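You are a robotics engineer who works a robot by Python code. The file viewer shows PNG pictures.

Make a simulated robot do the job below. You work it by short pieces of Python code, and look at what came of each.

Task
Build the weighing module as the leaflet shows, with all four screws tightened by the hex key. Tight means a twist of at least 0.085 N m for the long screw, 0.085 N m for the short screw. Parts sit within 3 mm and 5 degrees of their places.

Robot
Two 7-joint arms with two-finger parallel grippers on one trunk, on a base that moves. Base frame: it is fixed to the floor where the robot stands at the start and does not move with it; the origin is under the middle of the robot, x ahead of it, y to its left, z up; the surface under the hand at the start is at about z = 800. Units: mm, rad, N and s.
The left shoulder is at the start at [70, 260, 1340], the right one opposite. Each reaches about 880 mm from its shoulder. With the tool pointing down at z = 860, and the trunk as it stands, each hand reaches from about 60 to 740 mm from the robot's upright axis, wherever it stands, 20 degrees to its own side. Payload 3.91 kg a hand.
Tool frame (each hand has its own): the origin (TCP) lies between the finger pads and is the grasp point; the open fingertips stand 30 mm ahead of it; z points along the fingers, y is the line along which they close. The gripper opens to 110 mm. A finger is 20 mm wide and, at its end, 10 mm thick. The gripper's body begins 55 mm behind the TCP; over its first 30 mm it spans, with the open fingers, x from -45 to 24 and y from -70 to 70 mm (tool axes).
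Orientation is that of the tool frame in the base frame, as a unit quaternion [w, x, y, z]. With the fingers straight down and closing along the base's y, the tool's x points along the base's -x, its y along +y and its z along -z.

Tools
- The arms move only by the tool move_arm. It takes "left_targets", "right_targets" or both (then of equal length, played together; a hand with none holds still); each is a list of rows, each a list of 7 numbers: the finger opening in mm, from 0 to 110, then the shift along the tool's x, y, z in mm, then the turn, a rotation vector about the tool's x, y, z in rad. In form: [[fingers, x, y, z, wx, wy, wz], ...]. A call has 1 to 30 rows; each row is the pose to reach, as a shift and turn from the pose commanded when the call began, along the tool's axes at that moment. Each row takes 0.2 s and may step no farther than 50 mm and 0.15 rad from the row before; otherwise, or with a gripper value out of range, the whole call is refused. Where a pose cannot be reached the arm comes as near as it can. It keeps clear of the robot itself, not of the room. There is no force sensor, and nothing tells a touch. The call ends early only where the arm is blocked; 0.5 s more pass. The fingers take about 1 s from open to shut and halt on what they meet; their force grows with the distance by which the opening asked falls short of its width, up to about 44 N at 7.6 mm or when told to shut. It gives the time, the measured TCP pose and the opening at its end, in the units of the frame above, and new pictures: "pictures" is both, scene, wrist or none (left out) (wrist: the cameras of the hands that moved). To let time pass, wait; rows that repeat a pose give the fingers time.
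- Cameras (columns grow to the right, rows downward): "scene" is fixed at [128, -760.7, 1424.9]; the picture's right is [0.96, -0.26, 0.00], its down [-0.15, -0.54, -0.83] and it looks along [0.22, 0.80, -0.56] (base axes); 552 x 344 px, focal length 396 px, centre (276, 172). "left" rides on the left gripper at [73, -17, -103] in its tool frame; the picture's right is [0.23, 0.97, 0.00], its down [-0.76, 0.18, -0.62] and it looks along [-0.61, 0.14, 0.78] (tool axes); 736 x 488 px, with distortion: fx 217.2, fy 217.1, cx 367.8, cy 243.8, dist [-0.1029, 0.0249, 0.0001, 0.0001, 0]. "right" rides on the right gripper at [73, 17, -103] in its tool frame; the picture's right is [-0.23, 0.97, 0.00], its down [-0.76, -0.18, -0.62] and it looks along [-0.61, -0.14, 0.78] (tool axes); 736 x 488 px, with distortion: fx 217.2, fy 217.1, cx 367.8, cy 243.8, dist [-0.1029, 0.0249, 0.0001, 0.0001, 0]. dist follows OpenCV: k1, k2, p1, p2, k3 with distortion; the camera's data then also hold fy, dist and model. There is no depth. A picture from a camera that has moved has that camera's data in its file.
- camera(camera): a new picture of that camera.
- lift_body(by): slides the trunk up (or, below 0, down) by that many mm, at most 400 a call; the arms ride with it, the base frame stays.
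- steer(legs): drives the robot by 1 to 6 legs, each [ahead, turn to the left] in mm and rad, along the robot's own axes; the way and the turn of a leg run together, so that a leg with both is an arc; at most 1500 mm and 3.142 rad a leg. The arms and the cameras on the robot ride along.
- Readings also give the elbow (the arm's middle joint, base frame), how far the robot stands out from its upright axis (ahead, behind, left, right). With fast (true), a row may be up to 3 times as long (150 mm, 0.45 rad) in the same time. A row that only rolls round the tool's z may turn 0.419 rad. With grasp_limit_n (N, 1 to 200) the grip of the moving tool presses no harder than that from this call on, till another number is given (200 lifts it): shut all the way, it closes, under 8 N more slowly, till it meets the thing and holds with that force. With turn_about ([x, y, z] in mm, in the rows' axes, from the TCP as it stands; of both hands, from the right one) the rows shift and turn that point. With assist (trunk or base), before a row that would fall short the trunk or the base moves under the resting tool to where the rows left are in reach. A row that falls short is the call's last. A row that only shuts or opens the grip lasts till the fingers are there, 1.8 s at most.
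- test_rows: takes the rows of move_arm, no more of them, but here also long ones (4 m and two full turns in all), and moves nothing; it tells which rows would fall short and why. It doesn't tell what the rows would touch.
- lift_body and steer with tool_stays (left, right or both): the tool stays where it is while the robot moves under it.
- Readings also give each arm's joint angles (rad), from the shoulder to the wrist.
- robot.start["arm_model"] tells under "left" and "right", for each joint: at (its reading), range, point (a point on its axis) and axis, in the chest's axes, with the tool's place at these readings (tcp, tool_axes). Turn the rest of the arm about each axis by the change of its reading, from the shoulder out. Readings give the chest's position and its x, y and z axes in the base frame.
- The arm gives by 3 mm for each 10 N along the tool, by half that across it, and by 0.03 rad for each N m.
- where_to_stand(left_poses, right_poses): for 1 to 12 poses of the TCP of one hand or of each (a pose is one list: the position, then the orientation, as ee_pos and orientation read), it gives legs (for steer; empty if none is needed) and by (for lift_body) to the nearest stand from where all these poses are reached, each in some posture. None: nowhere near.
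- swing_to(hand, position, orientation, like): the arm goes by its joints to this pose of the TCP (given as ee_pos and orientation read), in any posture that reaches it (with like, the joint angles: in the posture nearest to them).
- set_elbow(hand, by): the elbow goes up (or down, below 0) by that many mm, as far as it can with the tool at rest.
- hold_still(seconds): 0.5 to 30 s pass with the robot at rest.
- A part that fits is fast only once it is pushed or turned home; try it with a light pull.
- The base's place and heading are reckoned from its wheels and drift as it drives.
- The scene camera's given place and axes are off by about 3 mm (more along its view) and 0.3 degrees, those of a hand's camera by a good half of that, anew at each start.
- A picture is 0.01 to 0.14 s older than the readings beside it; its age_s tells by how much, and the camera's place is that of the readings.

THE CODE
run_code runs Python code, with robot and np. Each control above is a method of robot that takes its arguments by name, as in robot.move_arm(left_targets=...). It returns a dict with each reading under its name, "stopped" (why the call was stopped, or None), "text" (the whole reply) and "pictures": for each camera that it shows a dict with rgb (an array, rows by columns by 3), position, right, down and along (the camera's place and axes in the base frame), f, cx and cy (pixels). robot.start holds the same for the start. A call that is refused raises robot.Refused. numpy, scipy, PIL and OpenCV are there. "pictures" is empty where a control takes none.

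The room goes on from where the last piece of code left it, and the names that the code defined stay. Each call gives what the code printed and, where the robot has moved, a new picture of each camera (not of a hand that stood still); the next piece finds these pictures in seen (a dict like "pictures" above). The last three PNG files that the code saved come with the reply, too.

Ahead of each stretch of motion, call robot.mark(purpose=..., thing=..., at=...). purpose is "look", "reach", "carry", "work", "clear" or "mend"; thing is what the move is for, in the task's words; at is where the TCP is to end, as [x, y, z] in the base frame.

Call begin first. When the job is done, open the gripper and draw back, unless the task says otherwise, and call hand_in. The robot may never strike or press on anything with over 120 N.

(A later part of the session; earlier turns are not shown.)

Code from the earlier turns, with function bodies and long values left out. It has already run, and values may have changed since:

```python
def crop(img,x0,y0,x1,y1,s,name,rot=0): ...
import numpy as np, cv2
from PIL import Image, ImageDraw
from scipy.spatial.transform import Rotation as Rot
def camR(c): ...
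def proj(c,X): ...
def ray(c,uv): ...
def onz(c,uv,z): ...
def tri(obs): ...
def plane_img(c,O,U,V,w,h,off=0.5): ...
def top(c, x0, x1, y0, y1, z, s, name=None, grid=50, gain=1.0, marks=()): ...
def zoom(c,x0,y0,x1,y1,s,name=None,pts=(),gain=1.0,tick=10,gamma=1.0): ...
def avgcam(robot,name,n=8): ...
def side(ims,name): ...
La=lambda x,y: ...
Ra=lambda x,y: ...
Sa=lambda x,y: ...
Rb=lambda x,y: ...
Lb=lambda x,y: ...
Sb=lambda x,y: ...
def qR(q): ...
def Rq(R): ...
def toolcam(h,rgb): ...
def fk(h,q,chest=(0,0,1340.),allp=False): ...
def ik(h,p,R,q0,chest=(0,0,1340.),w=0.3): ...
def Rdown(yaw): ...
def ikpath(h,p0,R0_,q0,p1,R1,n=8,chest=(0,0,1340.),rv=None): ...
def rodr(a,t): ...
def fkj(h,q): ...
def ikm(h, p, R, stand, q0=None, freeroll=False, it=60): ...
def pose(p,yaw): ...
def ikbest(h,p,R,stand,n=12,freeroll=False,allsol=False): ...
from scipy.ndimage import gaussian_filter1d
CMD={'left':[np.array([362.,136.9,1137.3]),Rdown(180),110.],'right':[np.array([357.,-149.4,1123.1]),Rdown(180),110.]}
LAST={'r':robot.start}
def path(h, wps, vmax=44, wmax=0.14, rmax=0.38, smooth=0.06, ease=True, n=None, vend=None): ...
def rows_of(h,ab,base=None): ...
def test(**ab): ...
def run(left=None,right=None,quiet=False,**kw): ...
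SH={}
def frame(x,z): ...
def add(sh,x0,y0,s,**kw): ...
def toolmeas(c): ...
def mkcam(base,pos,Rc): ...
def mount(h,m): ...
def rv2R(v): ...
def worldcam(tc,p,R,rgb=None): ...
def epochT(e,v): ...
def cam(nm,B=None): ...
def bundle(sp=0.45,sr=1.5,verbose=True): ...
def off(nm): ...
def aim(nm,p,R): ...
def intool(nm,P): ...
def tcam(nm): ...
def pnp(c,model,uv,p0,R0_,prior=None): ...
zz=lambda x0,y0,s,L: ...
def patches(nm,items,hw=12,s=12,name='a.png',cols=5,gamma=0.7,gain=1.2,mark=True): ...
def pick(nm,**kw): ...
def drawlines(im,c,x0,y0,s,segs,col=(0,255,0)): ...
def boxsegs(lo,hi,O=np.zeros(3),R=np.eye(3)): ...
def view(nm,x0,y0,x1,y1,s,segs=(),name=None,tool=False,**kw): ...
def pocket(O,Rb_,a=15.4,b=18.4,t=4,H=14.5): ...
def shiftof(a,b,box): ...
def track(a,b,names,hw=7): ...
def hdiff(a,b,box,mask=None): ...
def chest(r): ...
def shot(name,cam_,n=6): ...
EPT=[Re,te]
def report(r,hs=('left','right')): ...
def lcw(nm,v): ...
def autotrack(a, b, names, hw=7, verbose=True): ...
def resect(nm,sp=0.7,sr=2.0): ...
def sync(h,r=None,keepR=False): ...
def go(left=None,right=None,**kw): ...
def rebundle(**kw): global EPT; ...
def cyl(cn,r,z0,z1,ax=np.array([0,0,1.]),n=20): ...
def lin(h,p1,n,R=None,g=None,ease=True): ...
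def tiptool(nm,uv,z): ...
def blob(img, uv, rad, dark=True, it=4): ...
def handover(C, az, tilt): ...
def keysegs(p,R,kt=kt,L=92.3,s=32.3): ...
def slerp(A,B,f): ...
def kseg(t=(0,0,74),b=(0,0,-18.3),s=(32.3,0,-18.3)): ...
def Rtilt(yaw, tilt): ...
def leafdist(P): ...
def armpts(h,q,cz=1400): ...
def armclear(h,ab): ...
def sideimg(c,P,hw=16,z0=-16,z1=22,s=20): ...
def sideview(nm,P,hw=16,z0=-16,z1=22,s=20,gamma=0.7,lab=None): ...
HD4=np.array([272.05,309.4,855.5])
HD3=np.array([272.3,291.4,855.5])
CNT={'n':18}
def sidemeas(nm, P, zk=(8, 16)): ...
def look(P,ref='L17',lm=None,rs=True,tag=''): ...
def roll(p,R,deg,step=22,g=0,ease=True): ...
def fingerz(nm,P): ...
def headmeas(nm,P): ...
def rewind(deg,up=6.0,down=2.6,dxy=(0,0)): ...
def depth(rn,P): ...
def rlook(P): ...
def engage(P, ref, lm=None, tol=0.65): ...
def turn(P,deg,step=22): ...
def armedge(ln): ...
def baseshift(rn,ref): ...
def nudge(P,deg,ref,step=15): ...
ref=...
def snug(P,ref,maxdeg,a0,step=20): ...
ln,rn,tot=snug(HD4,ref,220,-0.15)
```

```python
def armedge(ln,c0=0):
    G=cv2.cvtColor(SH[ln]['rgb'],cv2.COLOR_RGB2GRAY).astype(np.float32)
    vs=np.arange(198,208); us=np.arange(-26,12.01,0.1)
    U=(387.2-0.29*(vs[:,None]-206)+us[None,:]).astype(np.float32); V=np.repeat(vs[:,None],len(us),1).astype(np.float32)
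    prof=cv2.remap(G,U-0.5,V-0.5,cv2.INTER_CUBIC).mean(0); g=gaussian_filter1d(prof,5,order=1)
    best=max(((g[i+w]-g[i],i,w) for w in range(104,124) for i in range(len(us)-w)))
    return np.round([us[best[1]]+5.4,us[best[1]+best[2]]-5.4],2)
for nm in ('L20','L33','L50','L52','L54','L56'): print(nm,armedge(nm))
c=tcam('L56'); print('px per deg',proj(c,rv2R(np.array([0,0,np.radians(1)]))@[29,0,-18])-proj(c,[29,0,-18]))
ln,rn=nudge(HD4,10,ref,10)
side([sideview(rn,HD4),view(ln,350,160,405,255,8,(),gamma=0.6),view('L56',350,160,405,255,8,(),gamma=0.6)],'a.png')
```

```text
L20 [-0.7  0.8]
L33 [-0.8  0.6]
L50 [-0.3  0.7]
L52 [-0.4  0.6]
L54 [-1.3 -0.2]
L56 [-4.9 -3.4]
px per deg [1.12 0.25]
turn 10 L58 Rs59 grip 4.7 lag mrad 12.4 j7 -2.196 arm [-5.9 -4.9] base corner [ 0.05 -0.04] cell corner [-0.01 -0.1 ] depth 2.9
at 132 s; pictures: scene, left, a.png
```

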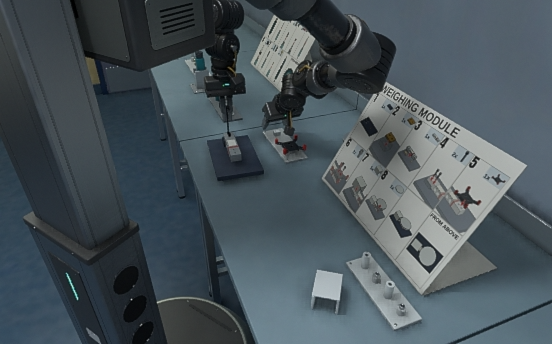

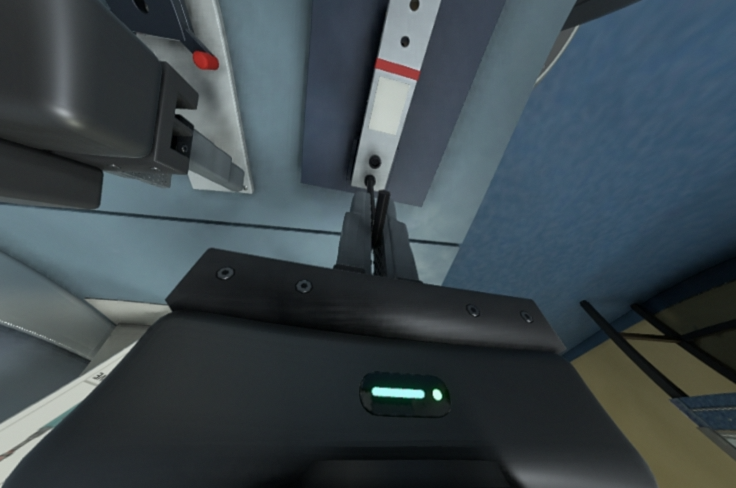

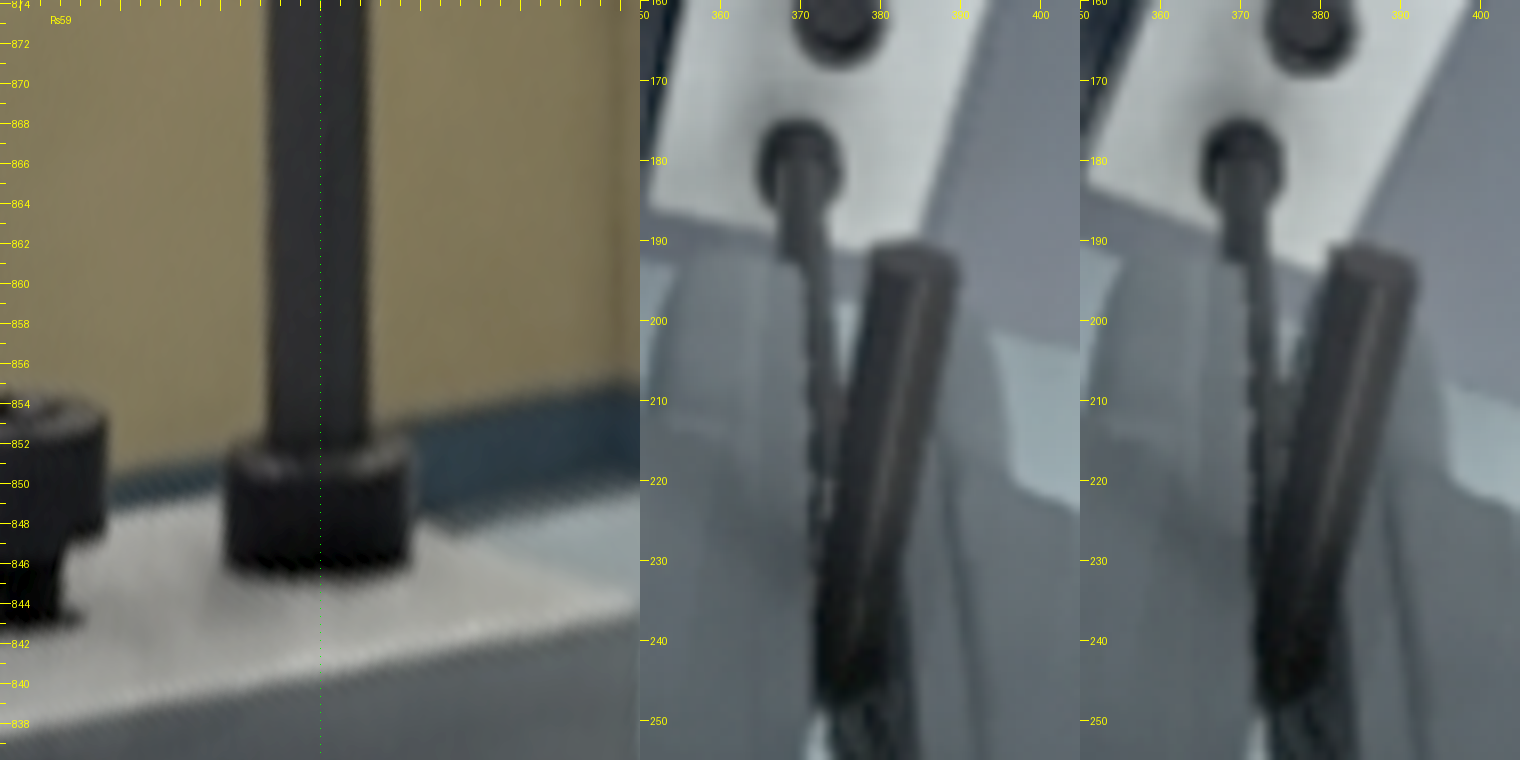

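```python
def yawof(R): return np.degrees(np.arctan2(R[1,0],R[0,0]))
p,R,g=CMD['left']; print(yawof(R))
r=go(left=roll(p,R,-7)); n=CNT['n']=CNT['n']+1; ln='L%d'%n; shot(ln,'left',4); print(armedge(ln))
p,R,g=CMD['left']; pu=p+[0,0,12]
back=(190-yawof(R))%360; print(back)
rows=[[p+[0,0,3],R,0],[p+[0,-1,8],R,0],[pu+[0,-8,0],R@rv2R(np.array([0,0,-0.1])),0]]
ph=pu+[HD3[0]-HD4[0],HD3[1]-HD4[1],0]; R1=R@rv2R(np.array([0,0,-0.24])); rows+=[[ph,R1,0]]
rows+=roll(ph,R1,-(back-np.degrees(0.24)),step=23.5); rows+=[[ph+[0,0,-2.5],rows[-1][1],0]]
robot.mark(purpose='work',thing='long screw',at=[272.3,291.4,927])
r=go(left=rows)
ln,rn,tw=look(HD3,ref='L20'); print(-depth(rn,HD3),headmeas(rn,HD3),armedge(ln))
side([sideview(rn,HD3,z1=56,s=13),view(ln,350,155,400,205,16,(),gamma=0.6)],'a.png')
```

```text
-90.99247421560443
left t=132.7 pos [272.85 309.65 923.8 ] dev [1.78 0.18 1.44] rot(mrad) [-7.3  3.9 -5.1] grip 4.5 q [ 1.43  0.01 -2.21  1.7  -0.95 -0.21 -2.1 ] chest z 1401.0
[-1.8 -0.9]
273.99247421560443
left t=136.4 pos [270.19 291.16 933.5 ] dev [-1.13 -0.31  1.64] rot(mrad) [-1.7 -4.2  4.2] grip 4.4 q [ 1.26  0.07 -1.91  1.7  -1.24 -0.35  2.65] chest z 1401.0
L61 n 7 rms 0.09 d [ 0.98 -0.58 -0.21 -0.06 -0.2   0.35] off [ 0.46 -0.33  1.28] [-1.7 -3.9  4.7]
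  tip-head [-0.34 -0.31  3.24]  side lat,width [-7.8  2.4] L61 Rs61 
3.1000000000000227 (-0.2, array([856.15, 856.2 ])) [-1.8 -0.5]
at 136 s; pictures: scene, left, a.png
```

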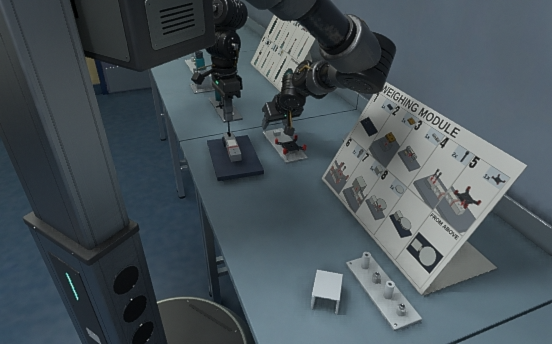

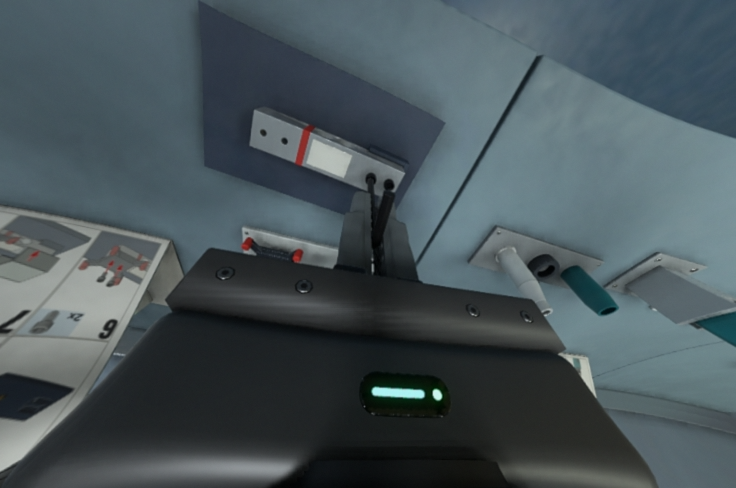

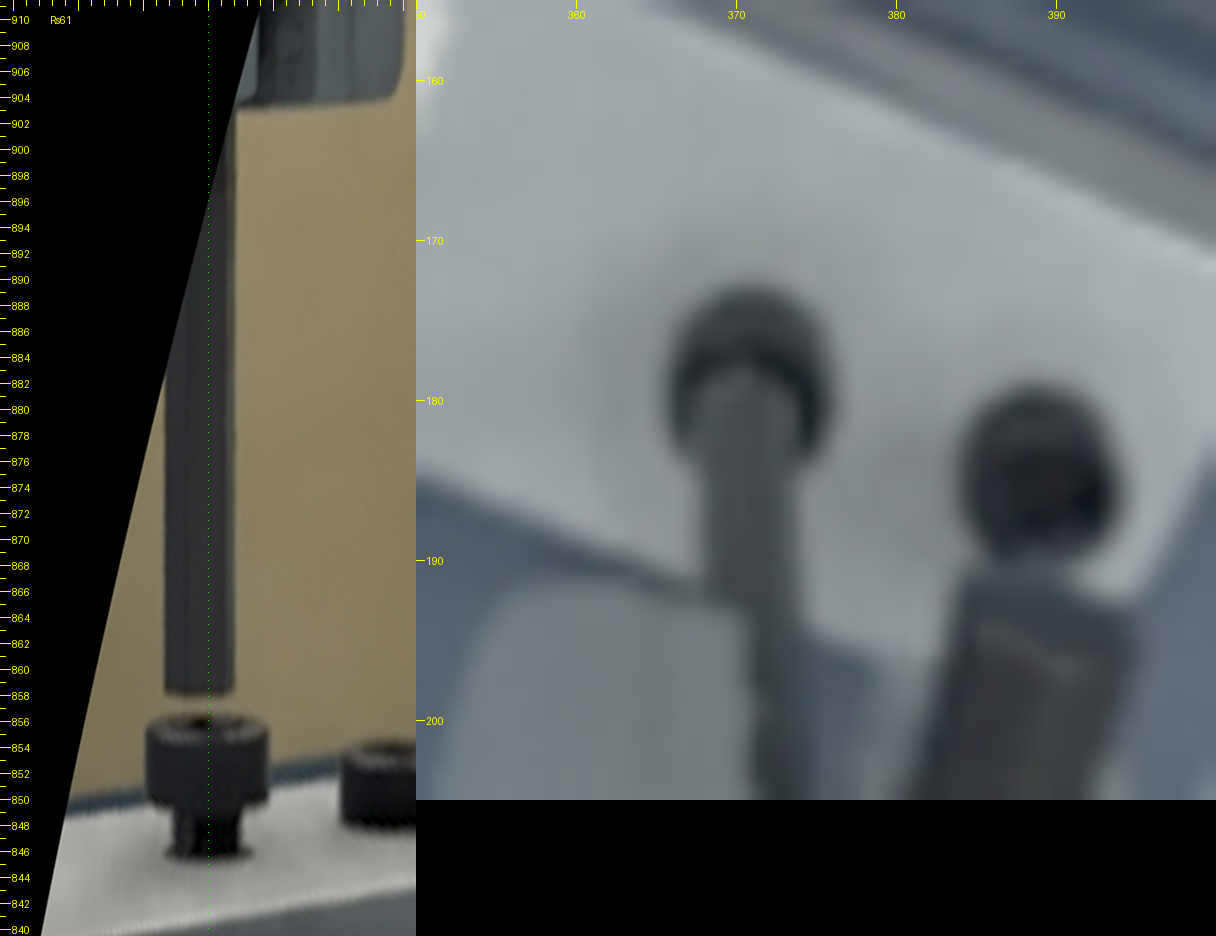

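```python
import inspect
robot.mark(purpose="work",thing="inner long screw, hex key",at=[272.3,291.4,927.0])
p,R,g=CMD['left']
d=np.array([0.28,0.26,-5.3])
go(left=[[p+d*[1,1,0.55],R,0],[p+d,R,0]],quiet=True)
ln,rn,tw=look(HD3,ref='L61'); print('depth',depth(rn,HD3),'heads',headmeas(rn,HD4),headmeas(rn,HD3),'arm',armedge(ln),LAST['r']['left_gripper_width'])
sideview(rn,HD3,z1=55,s=10)
```

```text
L62 n 7 rms 0.10 d [ 0.46 -0.17 -0.31 -0.44 -0.33  0.34] off [0.85 0.01 3.29] [-3.4 -0.5  0.7]
  tip-head [ 0.06  0.17 -0.05]  side lat,width [-7.8  2.4] L62 Rs62 
depth 0.39999999999997726 heads (0.2, array([851.71, 853.31])) (0.15, array([855.85, 855.9 ])) arm [-1.7 -0.4] 4.4
at 137 s; pictures: scene, left
```

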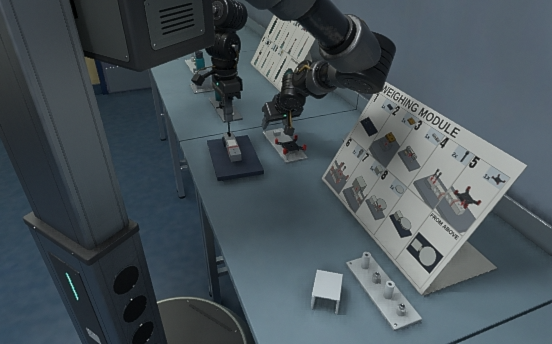

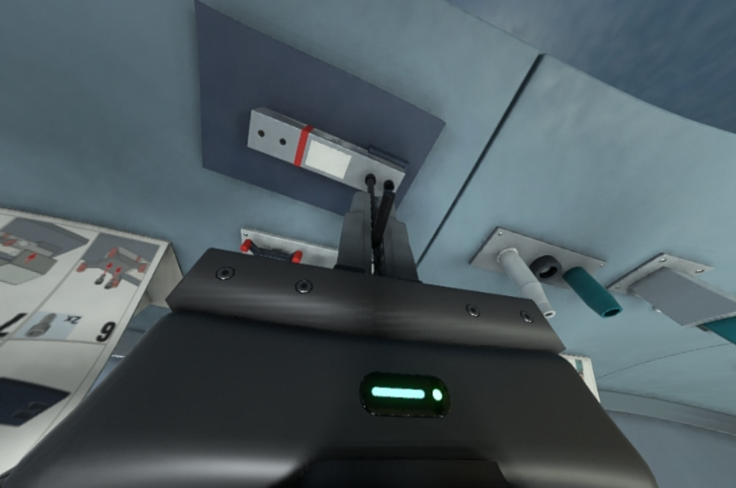

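```python
p,R,g=CMD['left']
go(left=roll(p,R,70,step=12),quiet=True)
rn=rlook(HD3); print('depth',depth(rn,HD3),'heads',headmeas(rn,HD4),headmeas(rn,HD3),LAST['r']['left_gripper_width'],LAST['r']['left_ee_pos'])
sideview(rn,HD3,z1=55,s=10).save('sv.png')
```

```text
depth 0.3000000000000682 heads (-0.2, array([851.86, 853.16])) (-0.1, array([856., 856.])) 4.4 [271.8, 292.8, 929.8]
at 139 s; pictures: scene, left, sv.png
```

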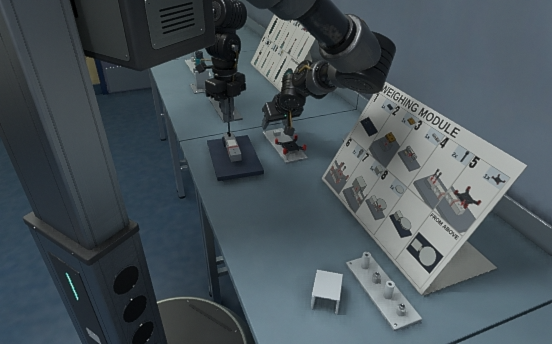

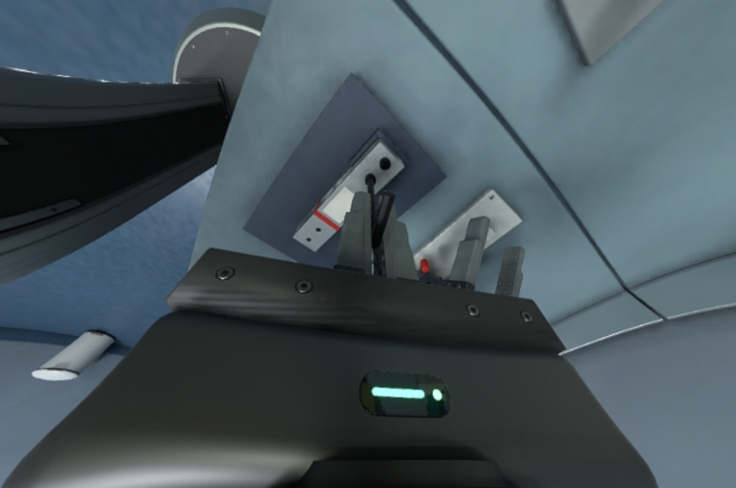

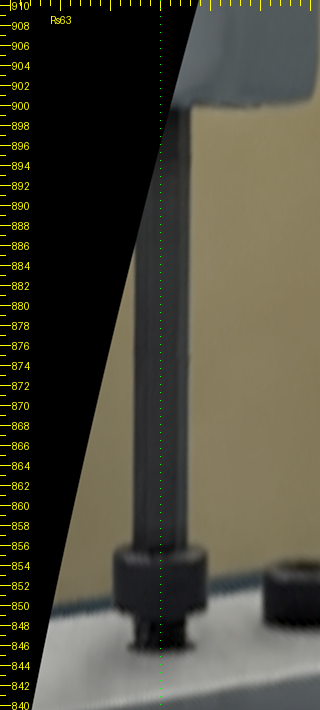

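```python
ln,rn,tw=look(HD3,ref='L62'); print('depth',depth(rn,HD3))
print([(k,round(yawof(SH[k]['cmd'][1]),0),SH[k]['cmd'][0].round(1).tolist()) for k in SH if k.startswith('L') and k[1:].isdigit() and int(k[1:])>=15])
view(ln,345,155,405,215,12,name='v.png',gamma=0.6)
```

```text
L64 n 6 rms 0.19 d [ 1.01 -1.27 -0.91 -0.13 -0.54  2.51] off [ 0.98 -0.64  2.16] [-4.2  0.5  3.1]
  tip-head [ 0.28 -0.49 -1.17]  side lat,width [-7.8  2.4] L64 Rs64 
depth 0.3000000000000682
[('L15', np.float64(-145.0), [330.5, 205.6, 1000.1]), ('L16', np.float64(-145.0), [330.5, 205.6, 1000.1]), ('L17', np.float64(-170.0), [272.0, 309.6, 936.8]), ('L19', np.float64(-170.0), [270.2, 311.5, 930.5]), ('L20', np.float64(-170.0), [270.7, 309.9, 928.8]), ('L21', np.float64(120.0), [270.7, 310.1, 926.8]), ('L22', np.float64(-125.0), [270.7, 310.3, 925.6]), ('L23', np.float64(179.0), [270.7, 310.3, 929.5]), ('L25', np.float64(-125.0), [270.7, 309.9, 923.4]), ('L26', np.float64(179.0), [270.7, 309.9, 926.6]), ('L27', np.float64(179.0), [271.0, 309.4, 926.6]), ('L29', np.float64(-125.0), [271.0, 309.4, 924.0]), ('L30', np.float64(179.0), [271.0, 309.4, 927.7]), ('L31', np.float64(179.0), [272.1, 309.2, 926.1]), ('L33', np.float64(-125.0), [271.8, 309.3, 922.8]), ('L34', np.float64(179.0), [271.8, 309.3, 926.5]), ('L35', np.float64(179.0), [271.2, 309.5, 926.3]), ('L38', np.float64(99.0), [271.1, 309.5, 922.4]), ('L40', np.float64(79.0), [271.1, 309.5, 922.4]), ('L42', np.float64(59.0), [271.1, 309.5, 922.4]), ('L44', np.float64(39.0), [271.1, 309.5, 922.4]), ('L46', np.float64(19.0), [271.1, 309.5, 922.4]), ('L48', np.float64(-1.0), [271.1, 309.5, 922.4]), ('L50', np.float64(-21.0), [271.1, 309.5, 922.4]), ('L52', np.float64(-41.0), [271.1, 309.5, 922.4]), ('L54', np.float64(-61.0), [271.1, 309.5, 922.4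]), ('L56', np.float64(-81.0), [271.1, 309.5, 922.4]), ('L58', np.float64(-91.0), [271.1, 309.5, 922.4]), ('L60', np.float64(-84.0), [271.1, 309.5, 922.4]), ('L61', np.float64(-170.0), [271.3, 291.5, 931.9]), ('L62', np.float64(-170.0), [271.6, 291.7, 926.6]), ('L64', np.float64(120.0), [271.6, 291.7, 926.6])]
at 139 s; pictures: v.png
```

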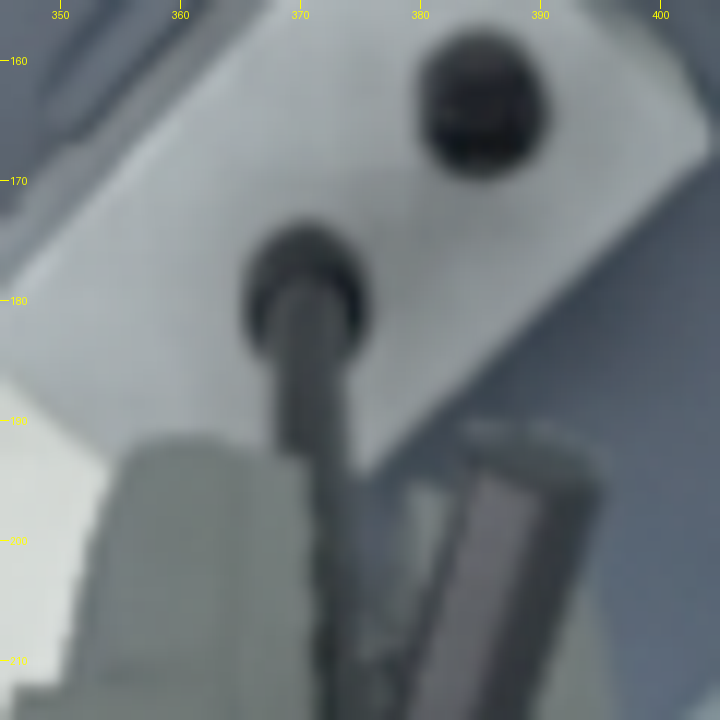

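```python
print(SH['L64'].keys())
for k in ['L19','L20','L21','L22','L23','L25','L61','L62','L64']:
    s=SH[k]; 
    rn='Rs'+k[1:]
    print(k,s['cmd'][0].round(1),np.round(s['tm'][0] if isinstance(s.get('tm'),(tuple,list)) else 0,2), 'fingerz',fingerz(rn,HD4 if int(k[1:])<60 else HD3) if rn in SH else None)
```

```text
dict_keys(['position', 'right', 'down', 'along', 'f', 'cx', 'cy', 'fy', 'dist', 'model', 'age_s', 'rgb', 'h', 'cmd', 'ee', 'R', 'g', 'q', 'ep', 'tm'])
L19 [270.2 311.5 930.5] [270.42 311.98 931.97] fingerz 902.1599999999999
L20 [270.7 309.9 928.8] [270.63 309.82 930.14] fingerz 900.1599999999999
L21 [270.7 310.1 926.8] [269.27 310.5  927.26] fingerz 897.5599999999998
L22 [270.7 310.3 925.6] [270.29 310.14 927.02] fingerz 896.4599999999998
L23 [270.7 310.3 929.5] [269.82 310.38 931.59] fingerz 901.8599999999999
L25 [270.7 309.9 923.4] 0 fingerz 895.5599999999998
L61 [271.3 291.5 931.9] [270.02 292.16 933.35] fingerz 903.2
L62 [271.6 291.7 926.6] [271.19 292.36 930.16] fingerz 899.7
L64 [271.6 291.7 926.6] [270.78 292.81 929.64] fingerz 899.8
at 139 s; pictures: none, as the robot has not moved
```

```python
p,R,g=CMD['left']; p=p+[0,0,-1.0]
go(left=[[p,R,0]]+roll(p,R,110,step=14),quiet=True)
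rn=rlook(HD3); print('depth',depth(rn,HD3),'heads',headmeas(rn,HD4),headmeas(rn,HD3),LAST['r']['left_gripper_width'],LAST['r']['left_ee_pos'])
a=sideview('Rs63',HD3,z1=55,s=10); b=sideview(rn,HD3,z1=55,s=10); im=Image.new('RGB',(a.width*2,a.height)); im.paste(a,(0,0)); im.paste(b,(a.width,0)); im.save('sv.png')
```

```text
depth 0.8999999999999773 heads (0.05, array([851.86, 853.36])) (0.1, array([855.4, 855.4])) 4.4 [271.7, 292.9, 929.5]
at 141 s; pictures: scene, left, sv.png
```

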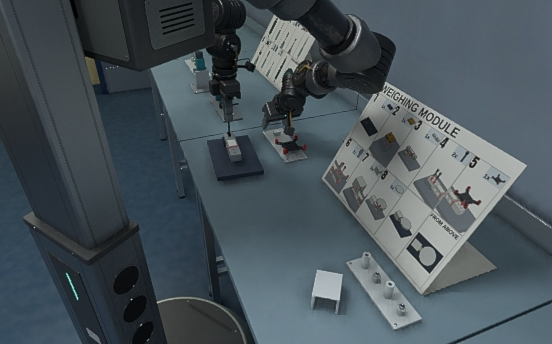

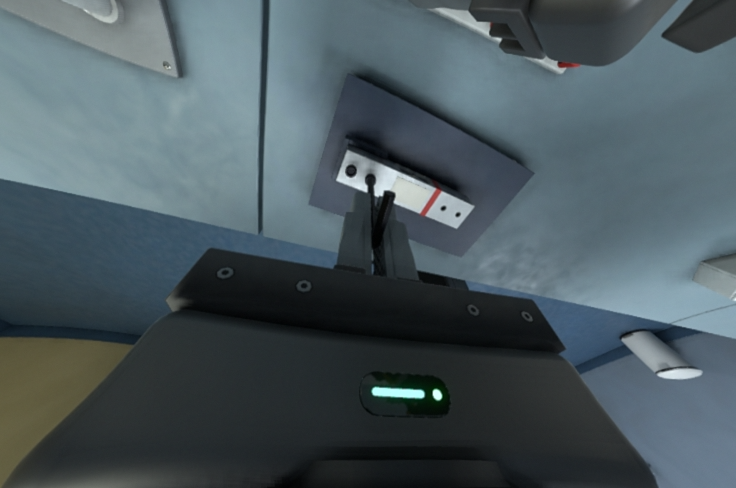

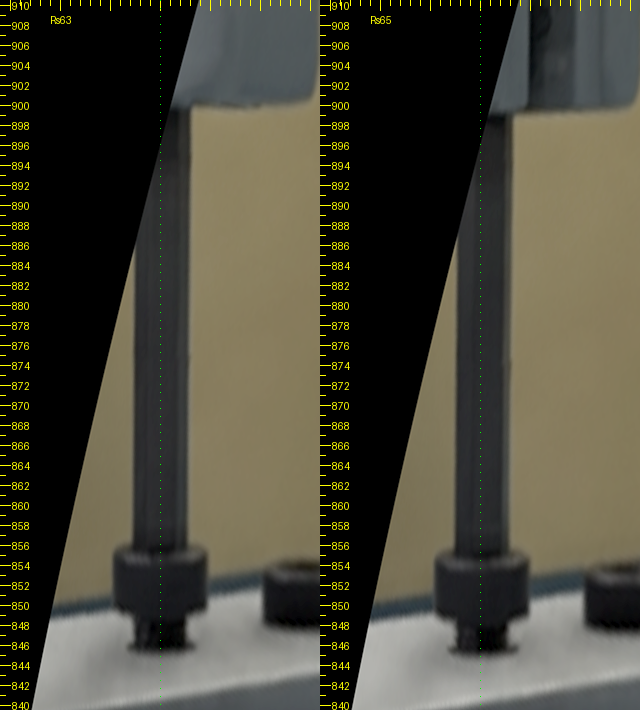

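```python
HD3[2]-=0.5
p,R,g=CMD['left']; pu=p.copy(); pu[2]=928.9
rows=[[pu,R,0]]
n=16
for i in range(1,n+1):
    q=pu.copy(); q[2]=928.9-2.3*i/n
    rows.append([q,R@rv2R(np.array([0,0,np.radians(135)*i/n])),0])
r=go(left=rows,quiet=True)
rn=rlook(HD3); print('depth',depth(rn,HD3),'heads',headmeas(rn,HD4),headmeas(rn,HD3),LAST['r']['left_gripper_width'],LAST['r']['left_ee_pos'],r['left_joint angles'])
a=sideview('Rs65',HD3,z1=55,s=10); b=sideview(rn,HD3,z1=55,s=10); im=Image.new('RGB',(a.width*2,a.height)); im.paste(a,(0,0)); im.paste(b,(a.width,0)); im.save('sv.png')
```

```text
depth 0.6000000000000227 heads (0.1, array([851.91, 853.31])) (0.1, array([855.25, 855.35])) 4.4 [271.6, 292.4, 930.1] [1.473, -0.051, -2.265, 1.733, -0.895, -0.201, -2.724]
at 145 s; pictures: scene, left, sv.png
```

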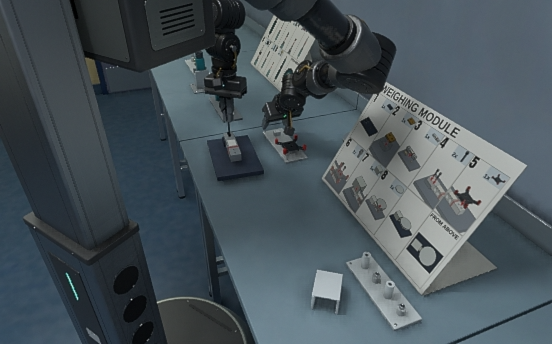

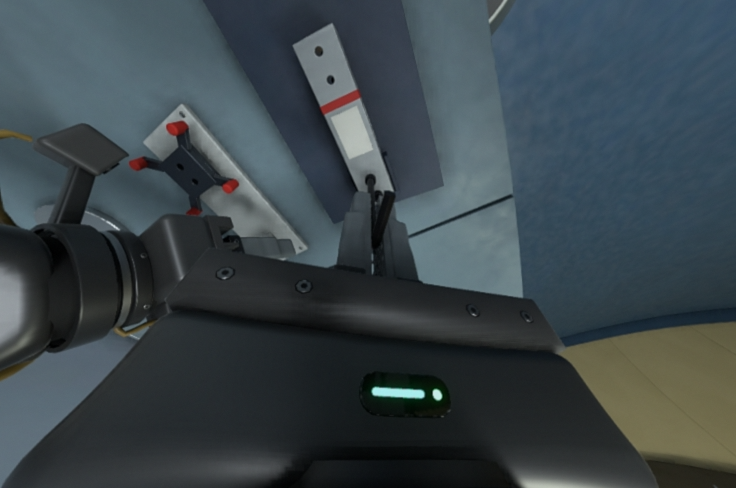

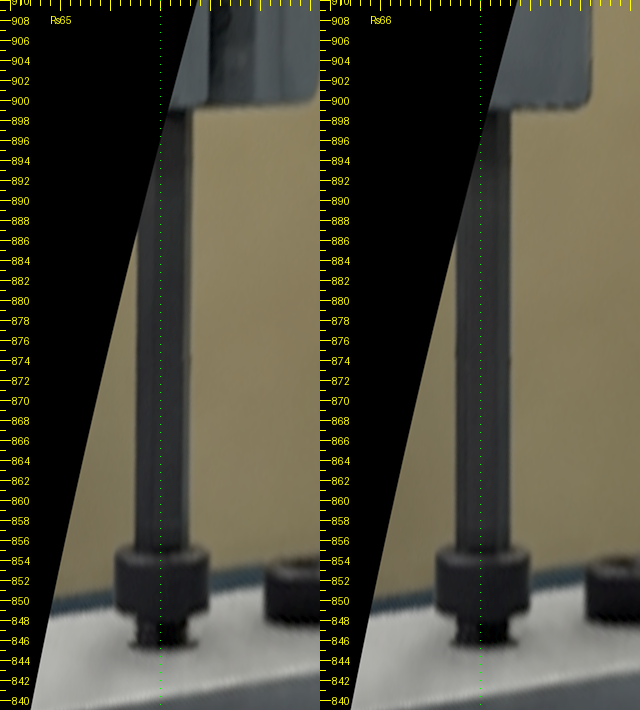

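```python
ln,rn,_=look(HD3,ref=None)
ims=[view(k,358,166,384,194,14,gamma=0.5) for k in ['L20','L21','L22','L62','L64',ln]]
W=ims[0].width;H=ims[0].height
im=Image.new('RGB',(W*3,H*2))
for i,a in enumerate(ims): im.paste(a,((i%3)*W,(i//3)*H))
im.save('v.png')
ims=[sideview(k,P_,hw=10,z0=-12,z1=8,s=18,gamma=0.5) for k,P_ in [('Rs19',np.r_[HD4[:2],855.5]),('Rs20',np.r_[HD4[:2],855.5]),('Rs21',np.r_[HD4[:2],855.5]),('Rs61',HD3),('Rs62',HD3),(rn,HD3)]]
W=ims[0].width;H=ims[0].height
im=Image.new('RGB',(W*3,H*2))
for i,a in enumerate(ims): im.paste(a,((i%3)*W,(i//3)*H))
im.save('sv.png')
```

```text
side lat,width [-7.85  2.3 ] L67 Rs67
at 145 s; pictures: v.png, sv.png
```

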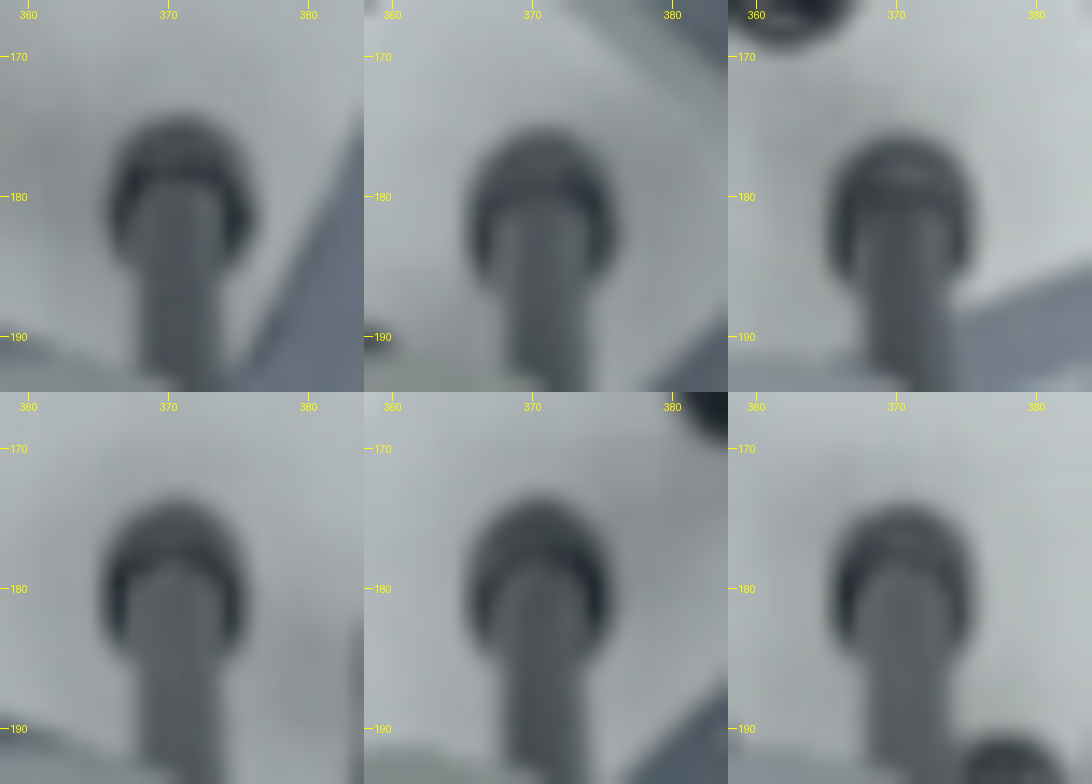

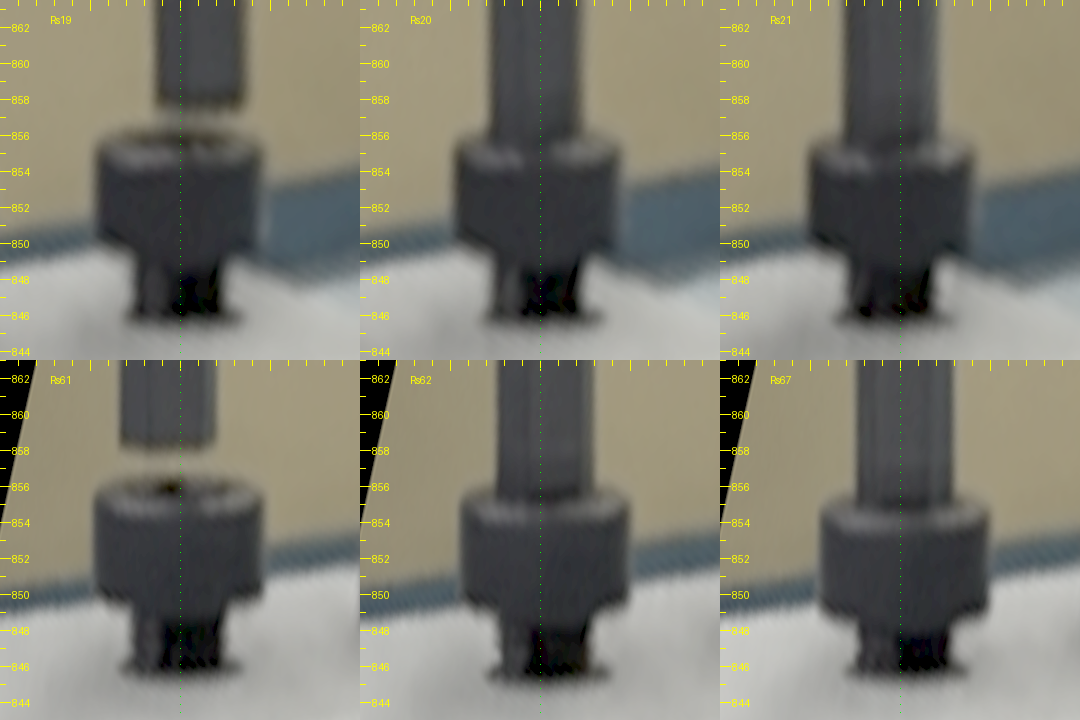

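```python
HD3[2]-=0.1
r=go(left=rewind(315,up=5.3,down=1.9),quiet=True)
ok=engage(HD3,'L61'); print(ok,CMD['left'][0],LAST['r']['left_ee_pos'],LAST['r']['left_joint angles'][6])
```

```text
L68 n 7 rms 0.09 d [ 0.09  0.71 -0.85  0.93  0.1   0.49] off [ 0.44 -0.97  0.87] [-1.1  3.1  2.2]
  tip-head [-0.61 -0.65  1.57]  side lat,width [-7.85  2.3 ] L68 Rs68 
   height 1.6
L69 n 7 rms 0.07 d [-0.26  0.05 -0.21  0.3   0.43  0.65] off [0.02 0.22 0.57] [-4.   2.3 -2. ]
  tip-head [-0.42  0.92  0.47]  side lat,width [-7.85  2.3 ] L69 Rs69 
   height 0.5
L70 n 7 rms 0.09 d [-0.38  0.32 -0.48  0.04  0.18 -0.23] off [ 0.46 -0.41  0.46] [-0.5  4.6 -1.9]
  tip-head [ 0.23 -0.29  0.36]  side lat,width [-7.85  2.3 ] L70 Rs70 
   height 0.3
   depth 0.4
False [272.34 291.71 925.9 ] [273.3, 291.1, 929.6] 2.611
at 150 s; pictures: scene, left
```

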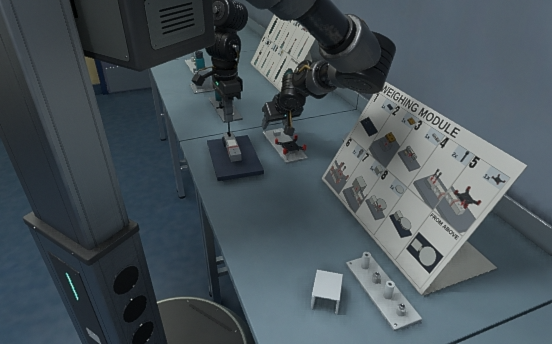

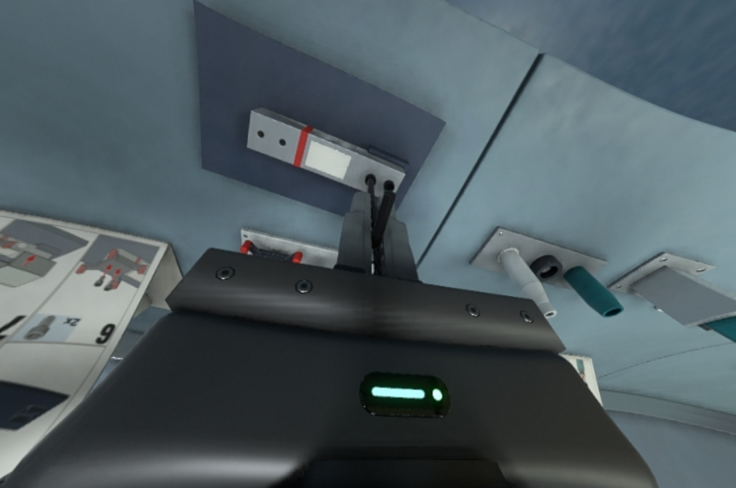

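```python
p,R,g=CMD['left']; p=p+[-0.3,0,0]
r=go(left=[[p,R,0]]+roll(p,R,315,step=22),quiet=True)
rn=rlook(HD3); print('fingerz',fingerz(rn,HD3),'depth',depth(rn,HD3),'heads',headmeas(rn,HD3),LAST['r']['left_gripper_width'],LAST['r']['left_ee_pos'],r['left_joint angles'])
a=sideview('Rs66',HD3,z1=55,s=10); b=sideview(rn,HD3,z1=55,s=10); im=Image.new('RGB',(a.width*2,a.height)); im.paste(a,(0,0)); im.paste(b,(a.width,0)); im.save('sv.png')
```

```text
fingerz 898.3 depth 1.2000000000000455 heads (0.0, array([854.45, 854.6 ])) 4.4 [272.3, 291.9, 928.5] [1.485, -0.066, -2.293, 1.728, -0.867, -0.183, -2.717]
at 154 s; pictures: scene, left, sv.png
```

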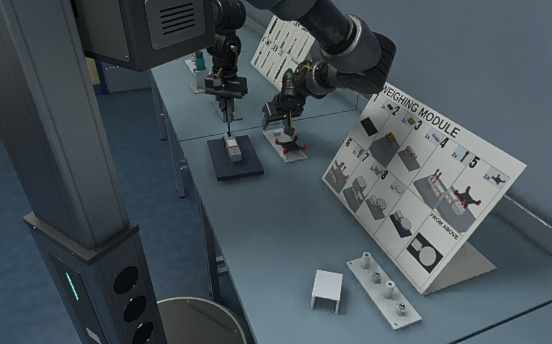

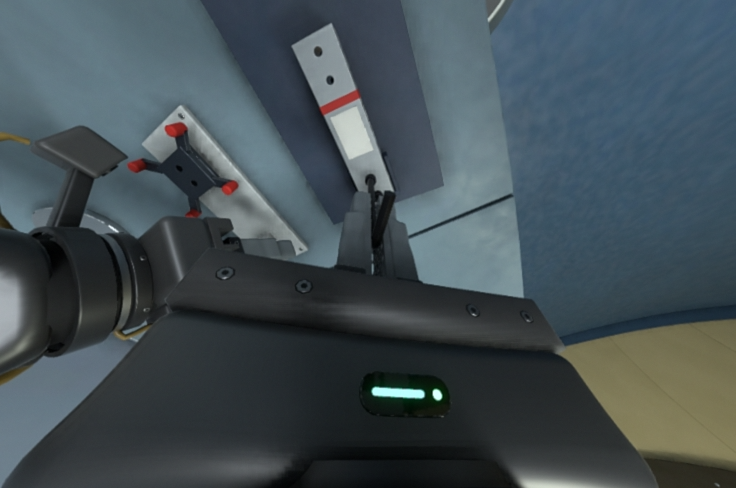

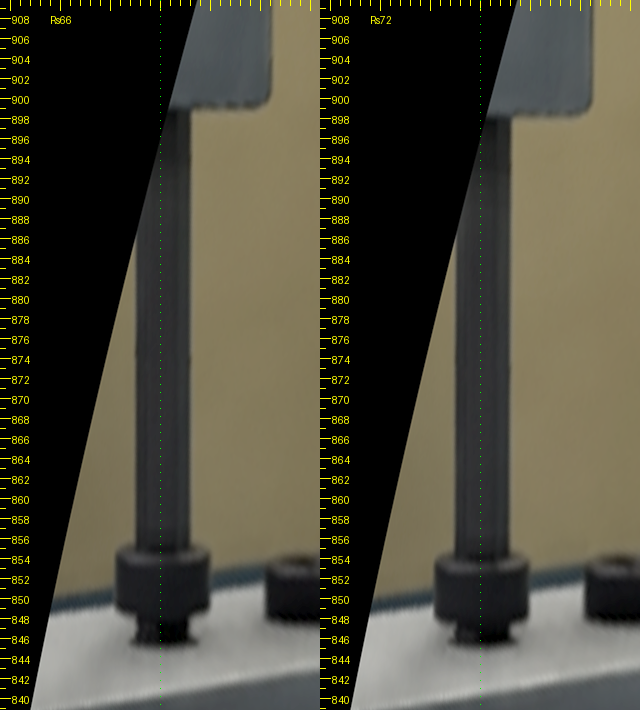

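```python
HD3[2]-=0.85
def restroke(P,deg,xy,press=2.6,up=5.0):
    p,R,g=CMD['left']; pu=p+[0,0,up]; pu[:2]=xy
    rows=[[p+[0,0,up*0.6],R,0],[pu,R,0]]+roll(pu,R,-deg,step=23.5); R1=rows[-1][1]
    pd=np.r_[xy,P[2]+74.4-1.0-press]
    rows+=[[pu*0.5+pd*0.5,R1,0],[pd,R1,0]]
    return rows
r=go(left=restroke(HD3,315,(272.1,291.8),up=6.0),quiet=True)
ln,rn,tw=look(HD3,ref='L61'); print('depth',depth(rn,HD3),CMD['left'][0],r['left_ee_pos'])
```

```text
L73 n 7 rms 0.06 d [ 0.42  0.29 -0.14 -0.   -0.23  0.71] off [-0.19 -0.1   3.2 ] [-3.2 -6.9  3.2]
  tip-head [ 0.    0.14 -0.4 ]  side lat,width [-7.95  2.1 ] L73 Rs73 
depth 0.7000000000000455 [272.1  291.8  924.85] [271.6, 291.9, 928.5]
at 158 s; pictures: scene, left
```

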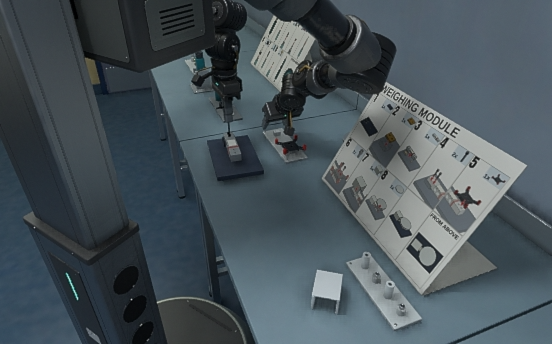

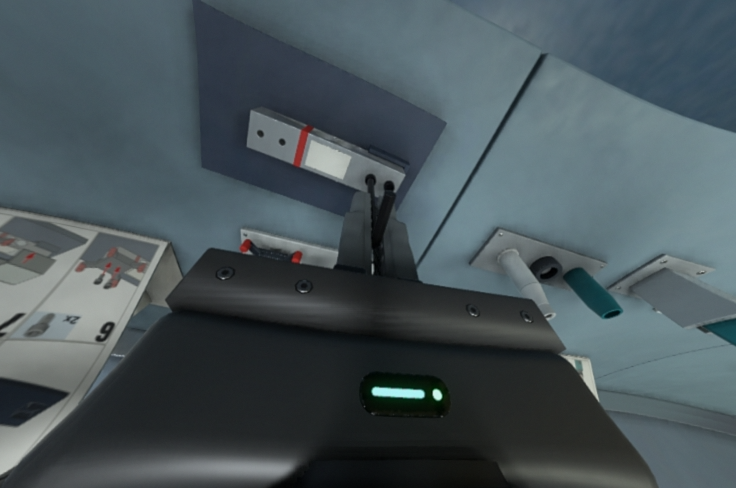

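```python
def stroke(P,deg,dz=0):
    p,R,g=CMD['left']; p=p+[0,0,dz]
    r=go(left=([[p,R,0]] if dz else [])+roll(p,R,deg,step=22),quiet=True)
    P[2]-=deg/360*0.98
    rn=rlook(P); print(rn,'fingerz',fingerz(rn,P),'depth',round(depth(rn,P),2),'P',P[2],'head',headmeas(rn,P),r['left_gripper_width'],r['left_ee_pos'],r['left_joint angles'][6])
    return rn
rn=stroke(HD3,315)
sideview(rn,HD3,z1=55,s=10).save('sv.png')
```

```text
Rs74 fingerz 897.2925 depth 0.5 P 853.1925 head (0.5, array([853.64, 853.54])) 4.4 [271.9, 292.3, 928.1] -2.728
at 161 s; pictures: scene, left, sv.png
```

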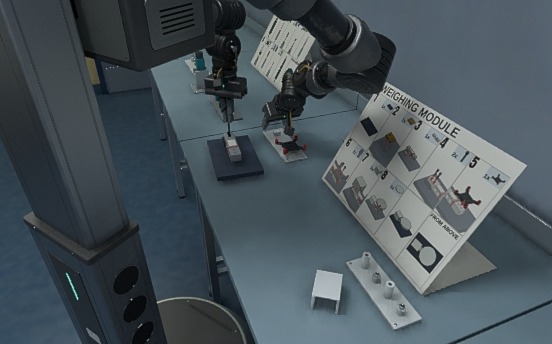

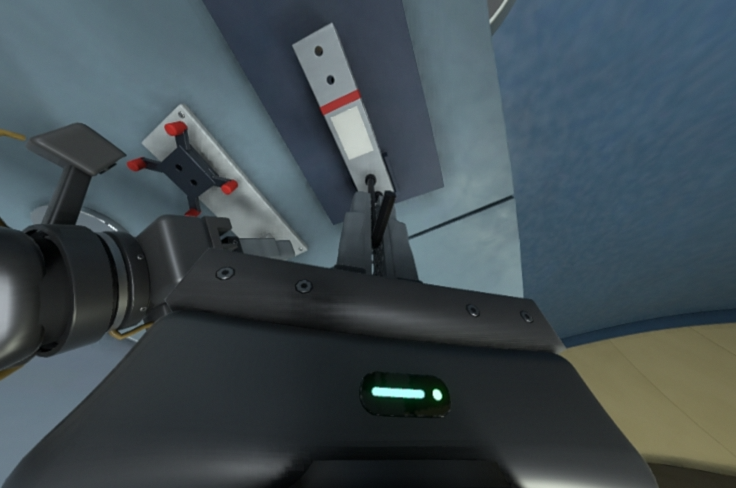

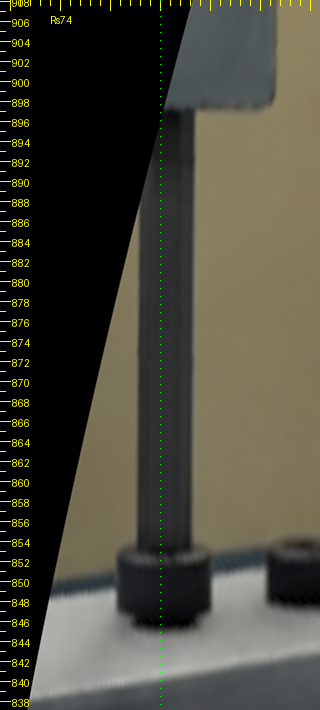

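```python
r=go(left=restroke(HD3,315,(272.1,291.7),up=5.5),quiet=True)
ln,rn,tw=look(HD3,ref='L61'); print('depth',depth(rn,HD3),CMD['left'][0],r['left_ee_pos'])
```

```text
L75 n 7 rms 0.14 d [ 0.36  0.5   0.42 -0.44 -0.11  0.17] off [1.93 0.01 4.11] [3.  0.3 2.9]
  tip-head [1.59 0.61 0.51]  side lat,width [-8.05  1.9 ] L75 Rs75 
depth -0.5 [272.1  291.7  923.99] [273.5, 292.5, 928.3]
at 165 s; pictures: scene, left
```

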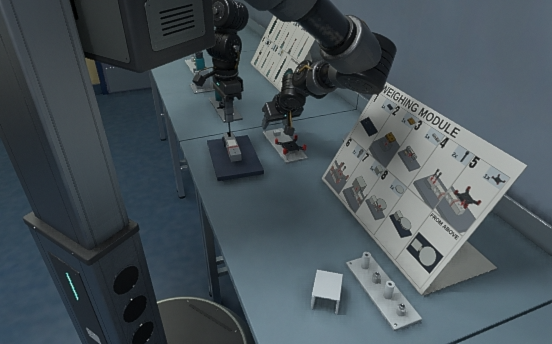

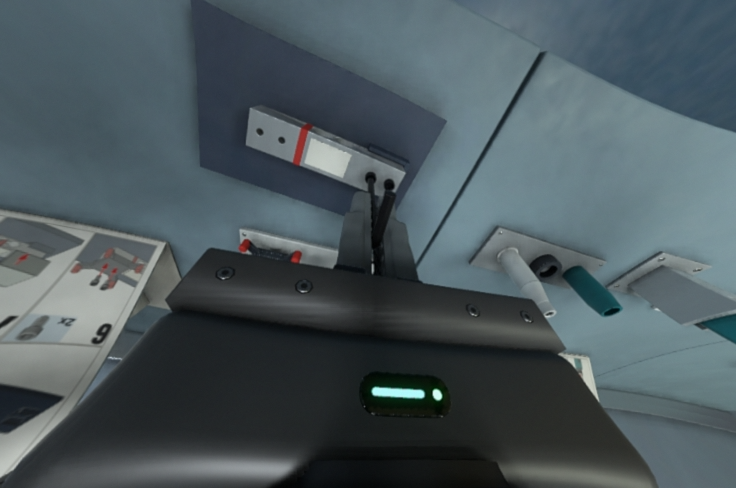

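```python
p,R,g=CMD['left']
r=go(left=[[p+[-1.0,-0.4,1.8],R,0],[p+[-1.3,-0.5,0.6],R,0],[p+[-1.3,-0.5,0],R,0]],quiet=True)
ln,rn,tw=look(HD3,ref='L61'); print('depth',depth(rn,HD3),CMD['left'][0],r['left_ee_pos'])
```

```text
L76 n 7 rms 0.11 d [ 0.53 -0.05 -0.3  -0.58 -0.51 -0.36] off [1.52 0.21 0.84] [-1.2 -0.3  1. ]
  tip-head [-0.07 -0.   -2.76]  side lat,width [-8.05  1.9 ] L76 Rs76 
depth 2.800000000000068 [270.8  291.2  923.99] [271.7, 292.1, 925.3]
at 166 s; pictures: scene, left
```

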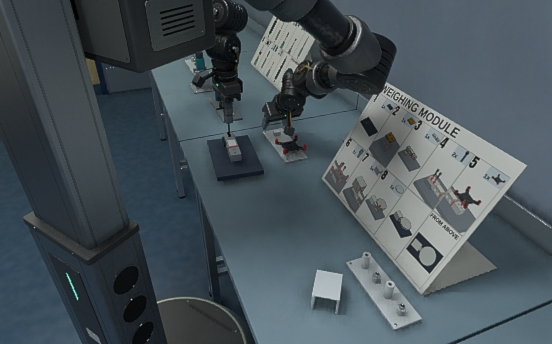

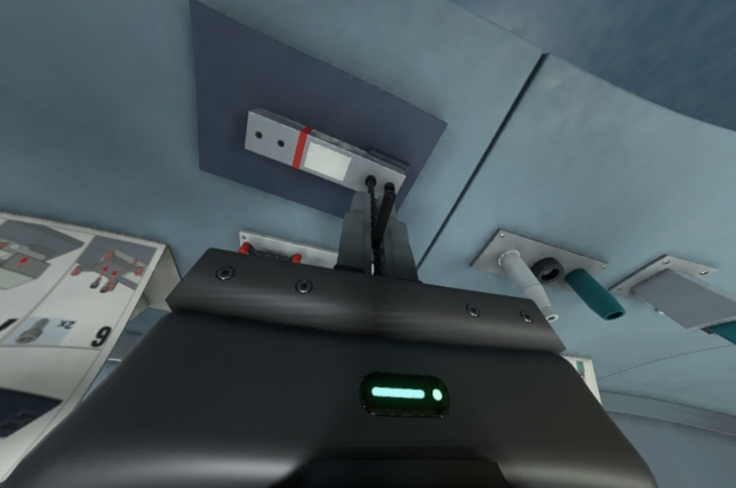

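```python
p,R,g=CMD['left']; p=p+[0.6,0.3,-0.8]
r=go(left=[[p,R,0]]+roll(p,R,315,step=22),quiet=True); HD3[2]-=0.86
rn=rlook(HD3); print(rn,'depth',round(depth(rn,HD3),2),'P',HD3[2],'head',headmeas(rn,HD3),r['left_gripper_width'],r['left_ee_pos'],r['left_joint angles'][6])
sideview(rn,HD3,z1=55,s=10).save('sv.png')
r=go(left=rewind(304,up=5.5,down=1.8),quiet=True)
ln,rn,tw=look(HD3,ref='L61'); print('depth',depth(rn,HD3),CMD['left'][0],r['left_ee_pos'])
```

```text
Rs77 depth 2.5 P 852.3325 head (-0.15, array([853.03, 853.08])) 4.4 [271.1, 291.8, 924.7] -2.744
L78 n 7 rms 0.10 d [ 0.39 -0.03 -0.5   0.25 -0.19 -0.09] off [1.49 0.3  0.63] [-7.8 -1.  -1.2]
  tip-head [ 0.57 -0.08  0.79]  side lat,width [-8.1  1.8] L78 Rs78 
depth -1.1000000000000227 [271.4  291.5  926.89] [271.8, 292.6, 928.2]
at 173 s; pictures: scene, left, sv.png
```

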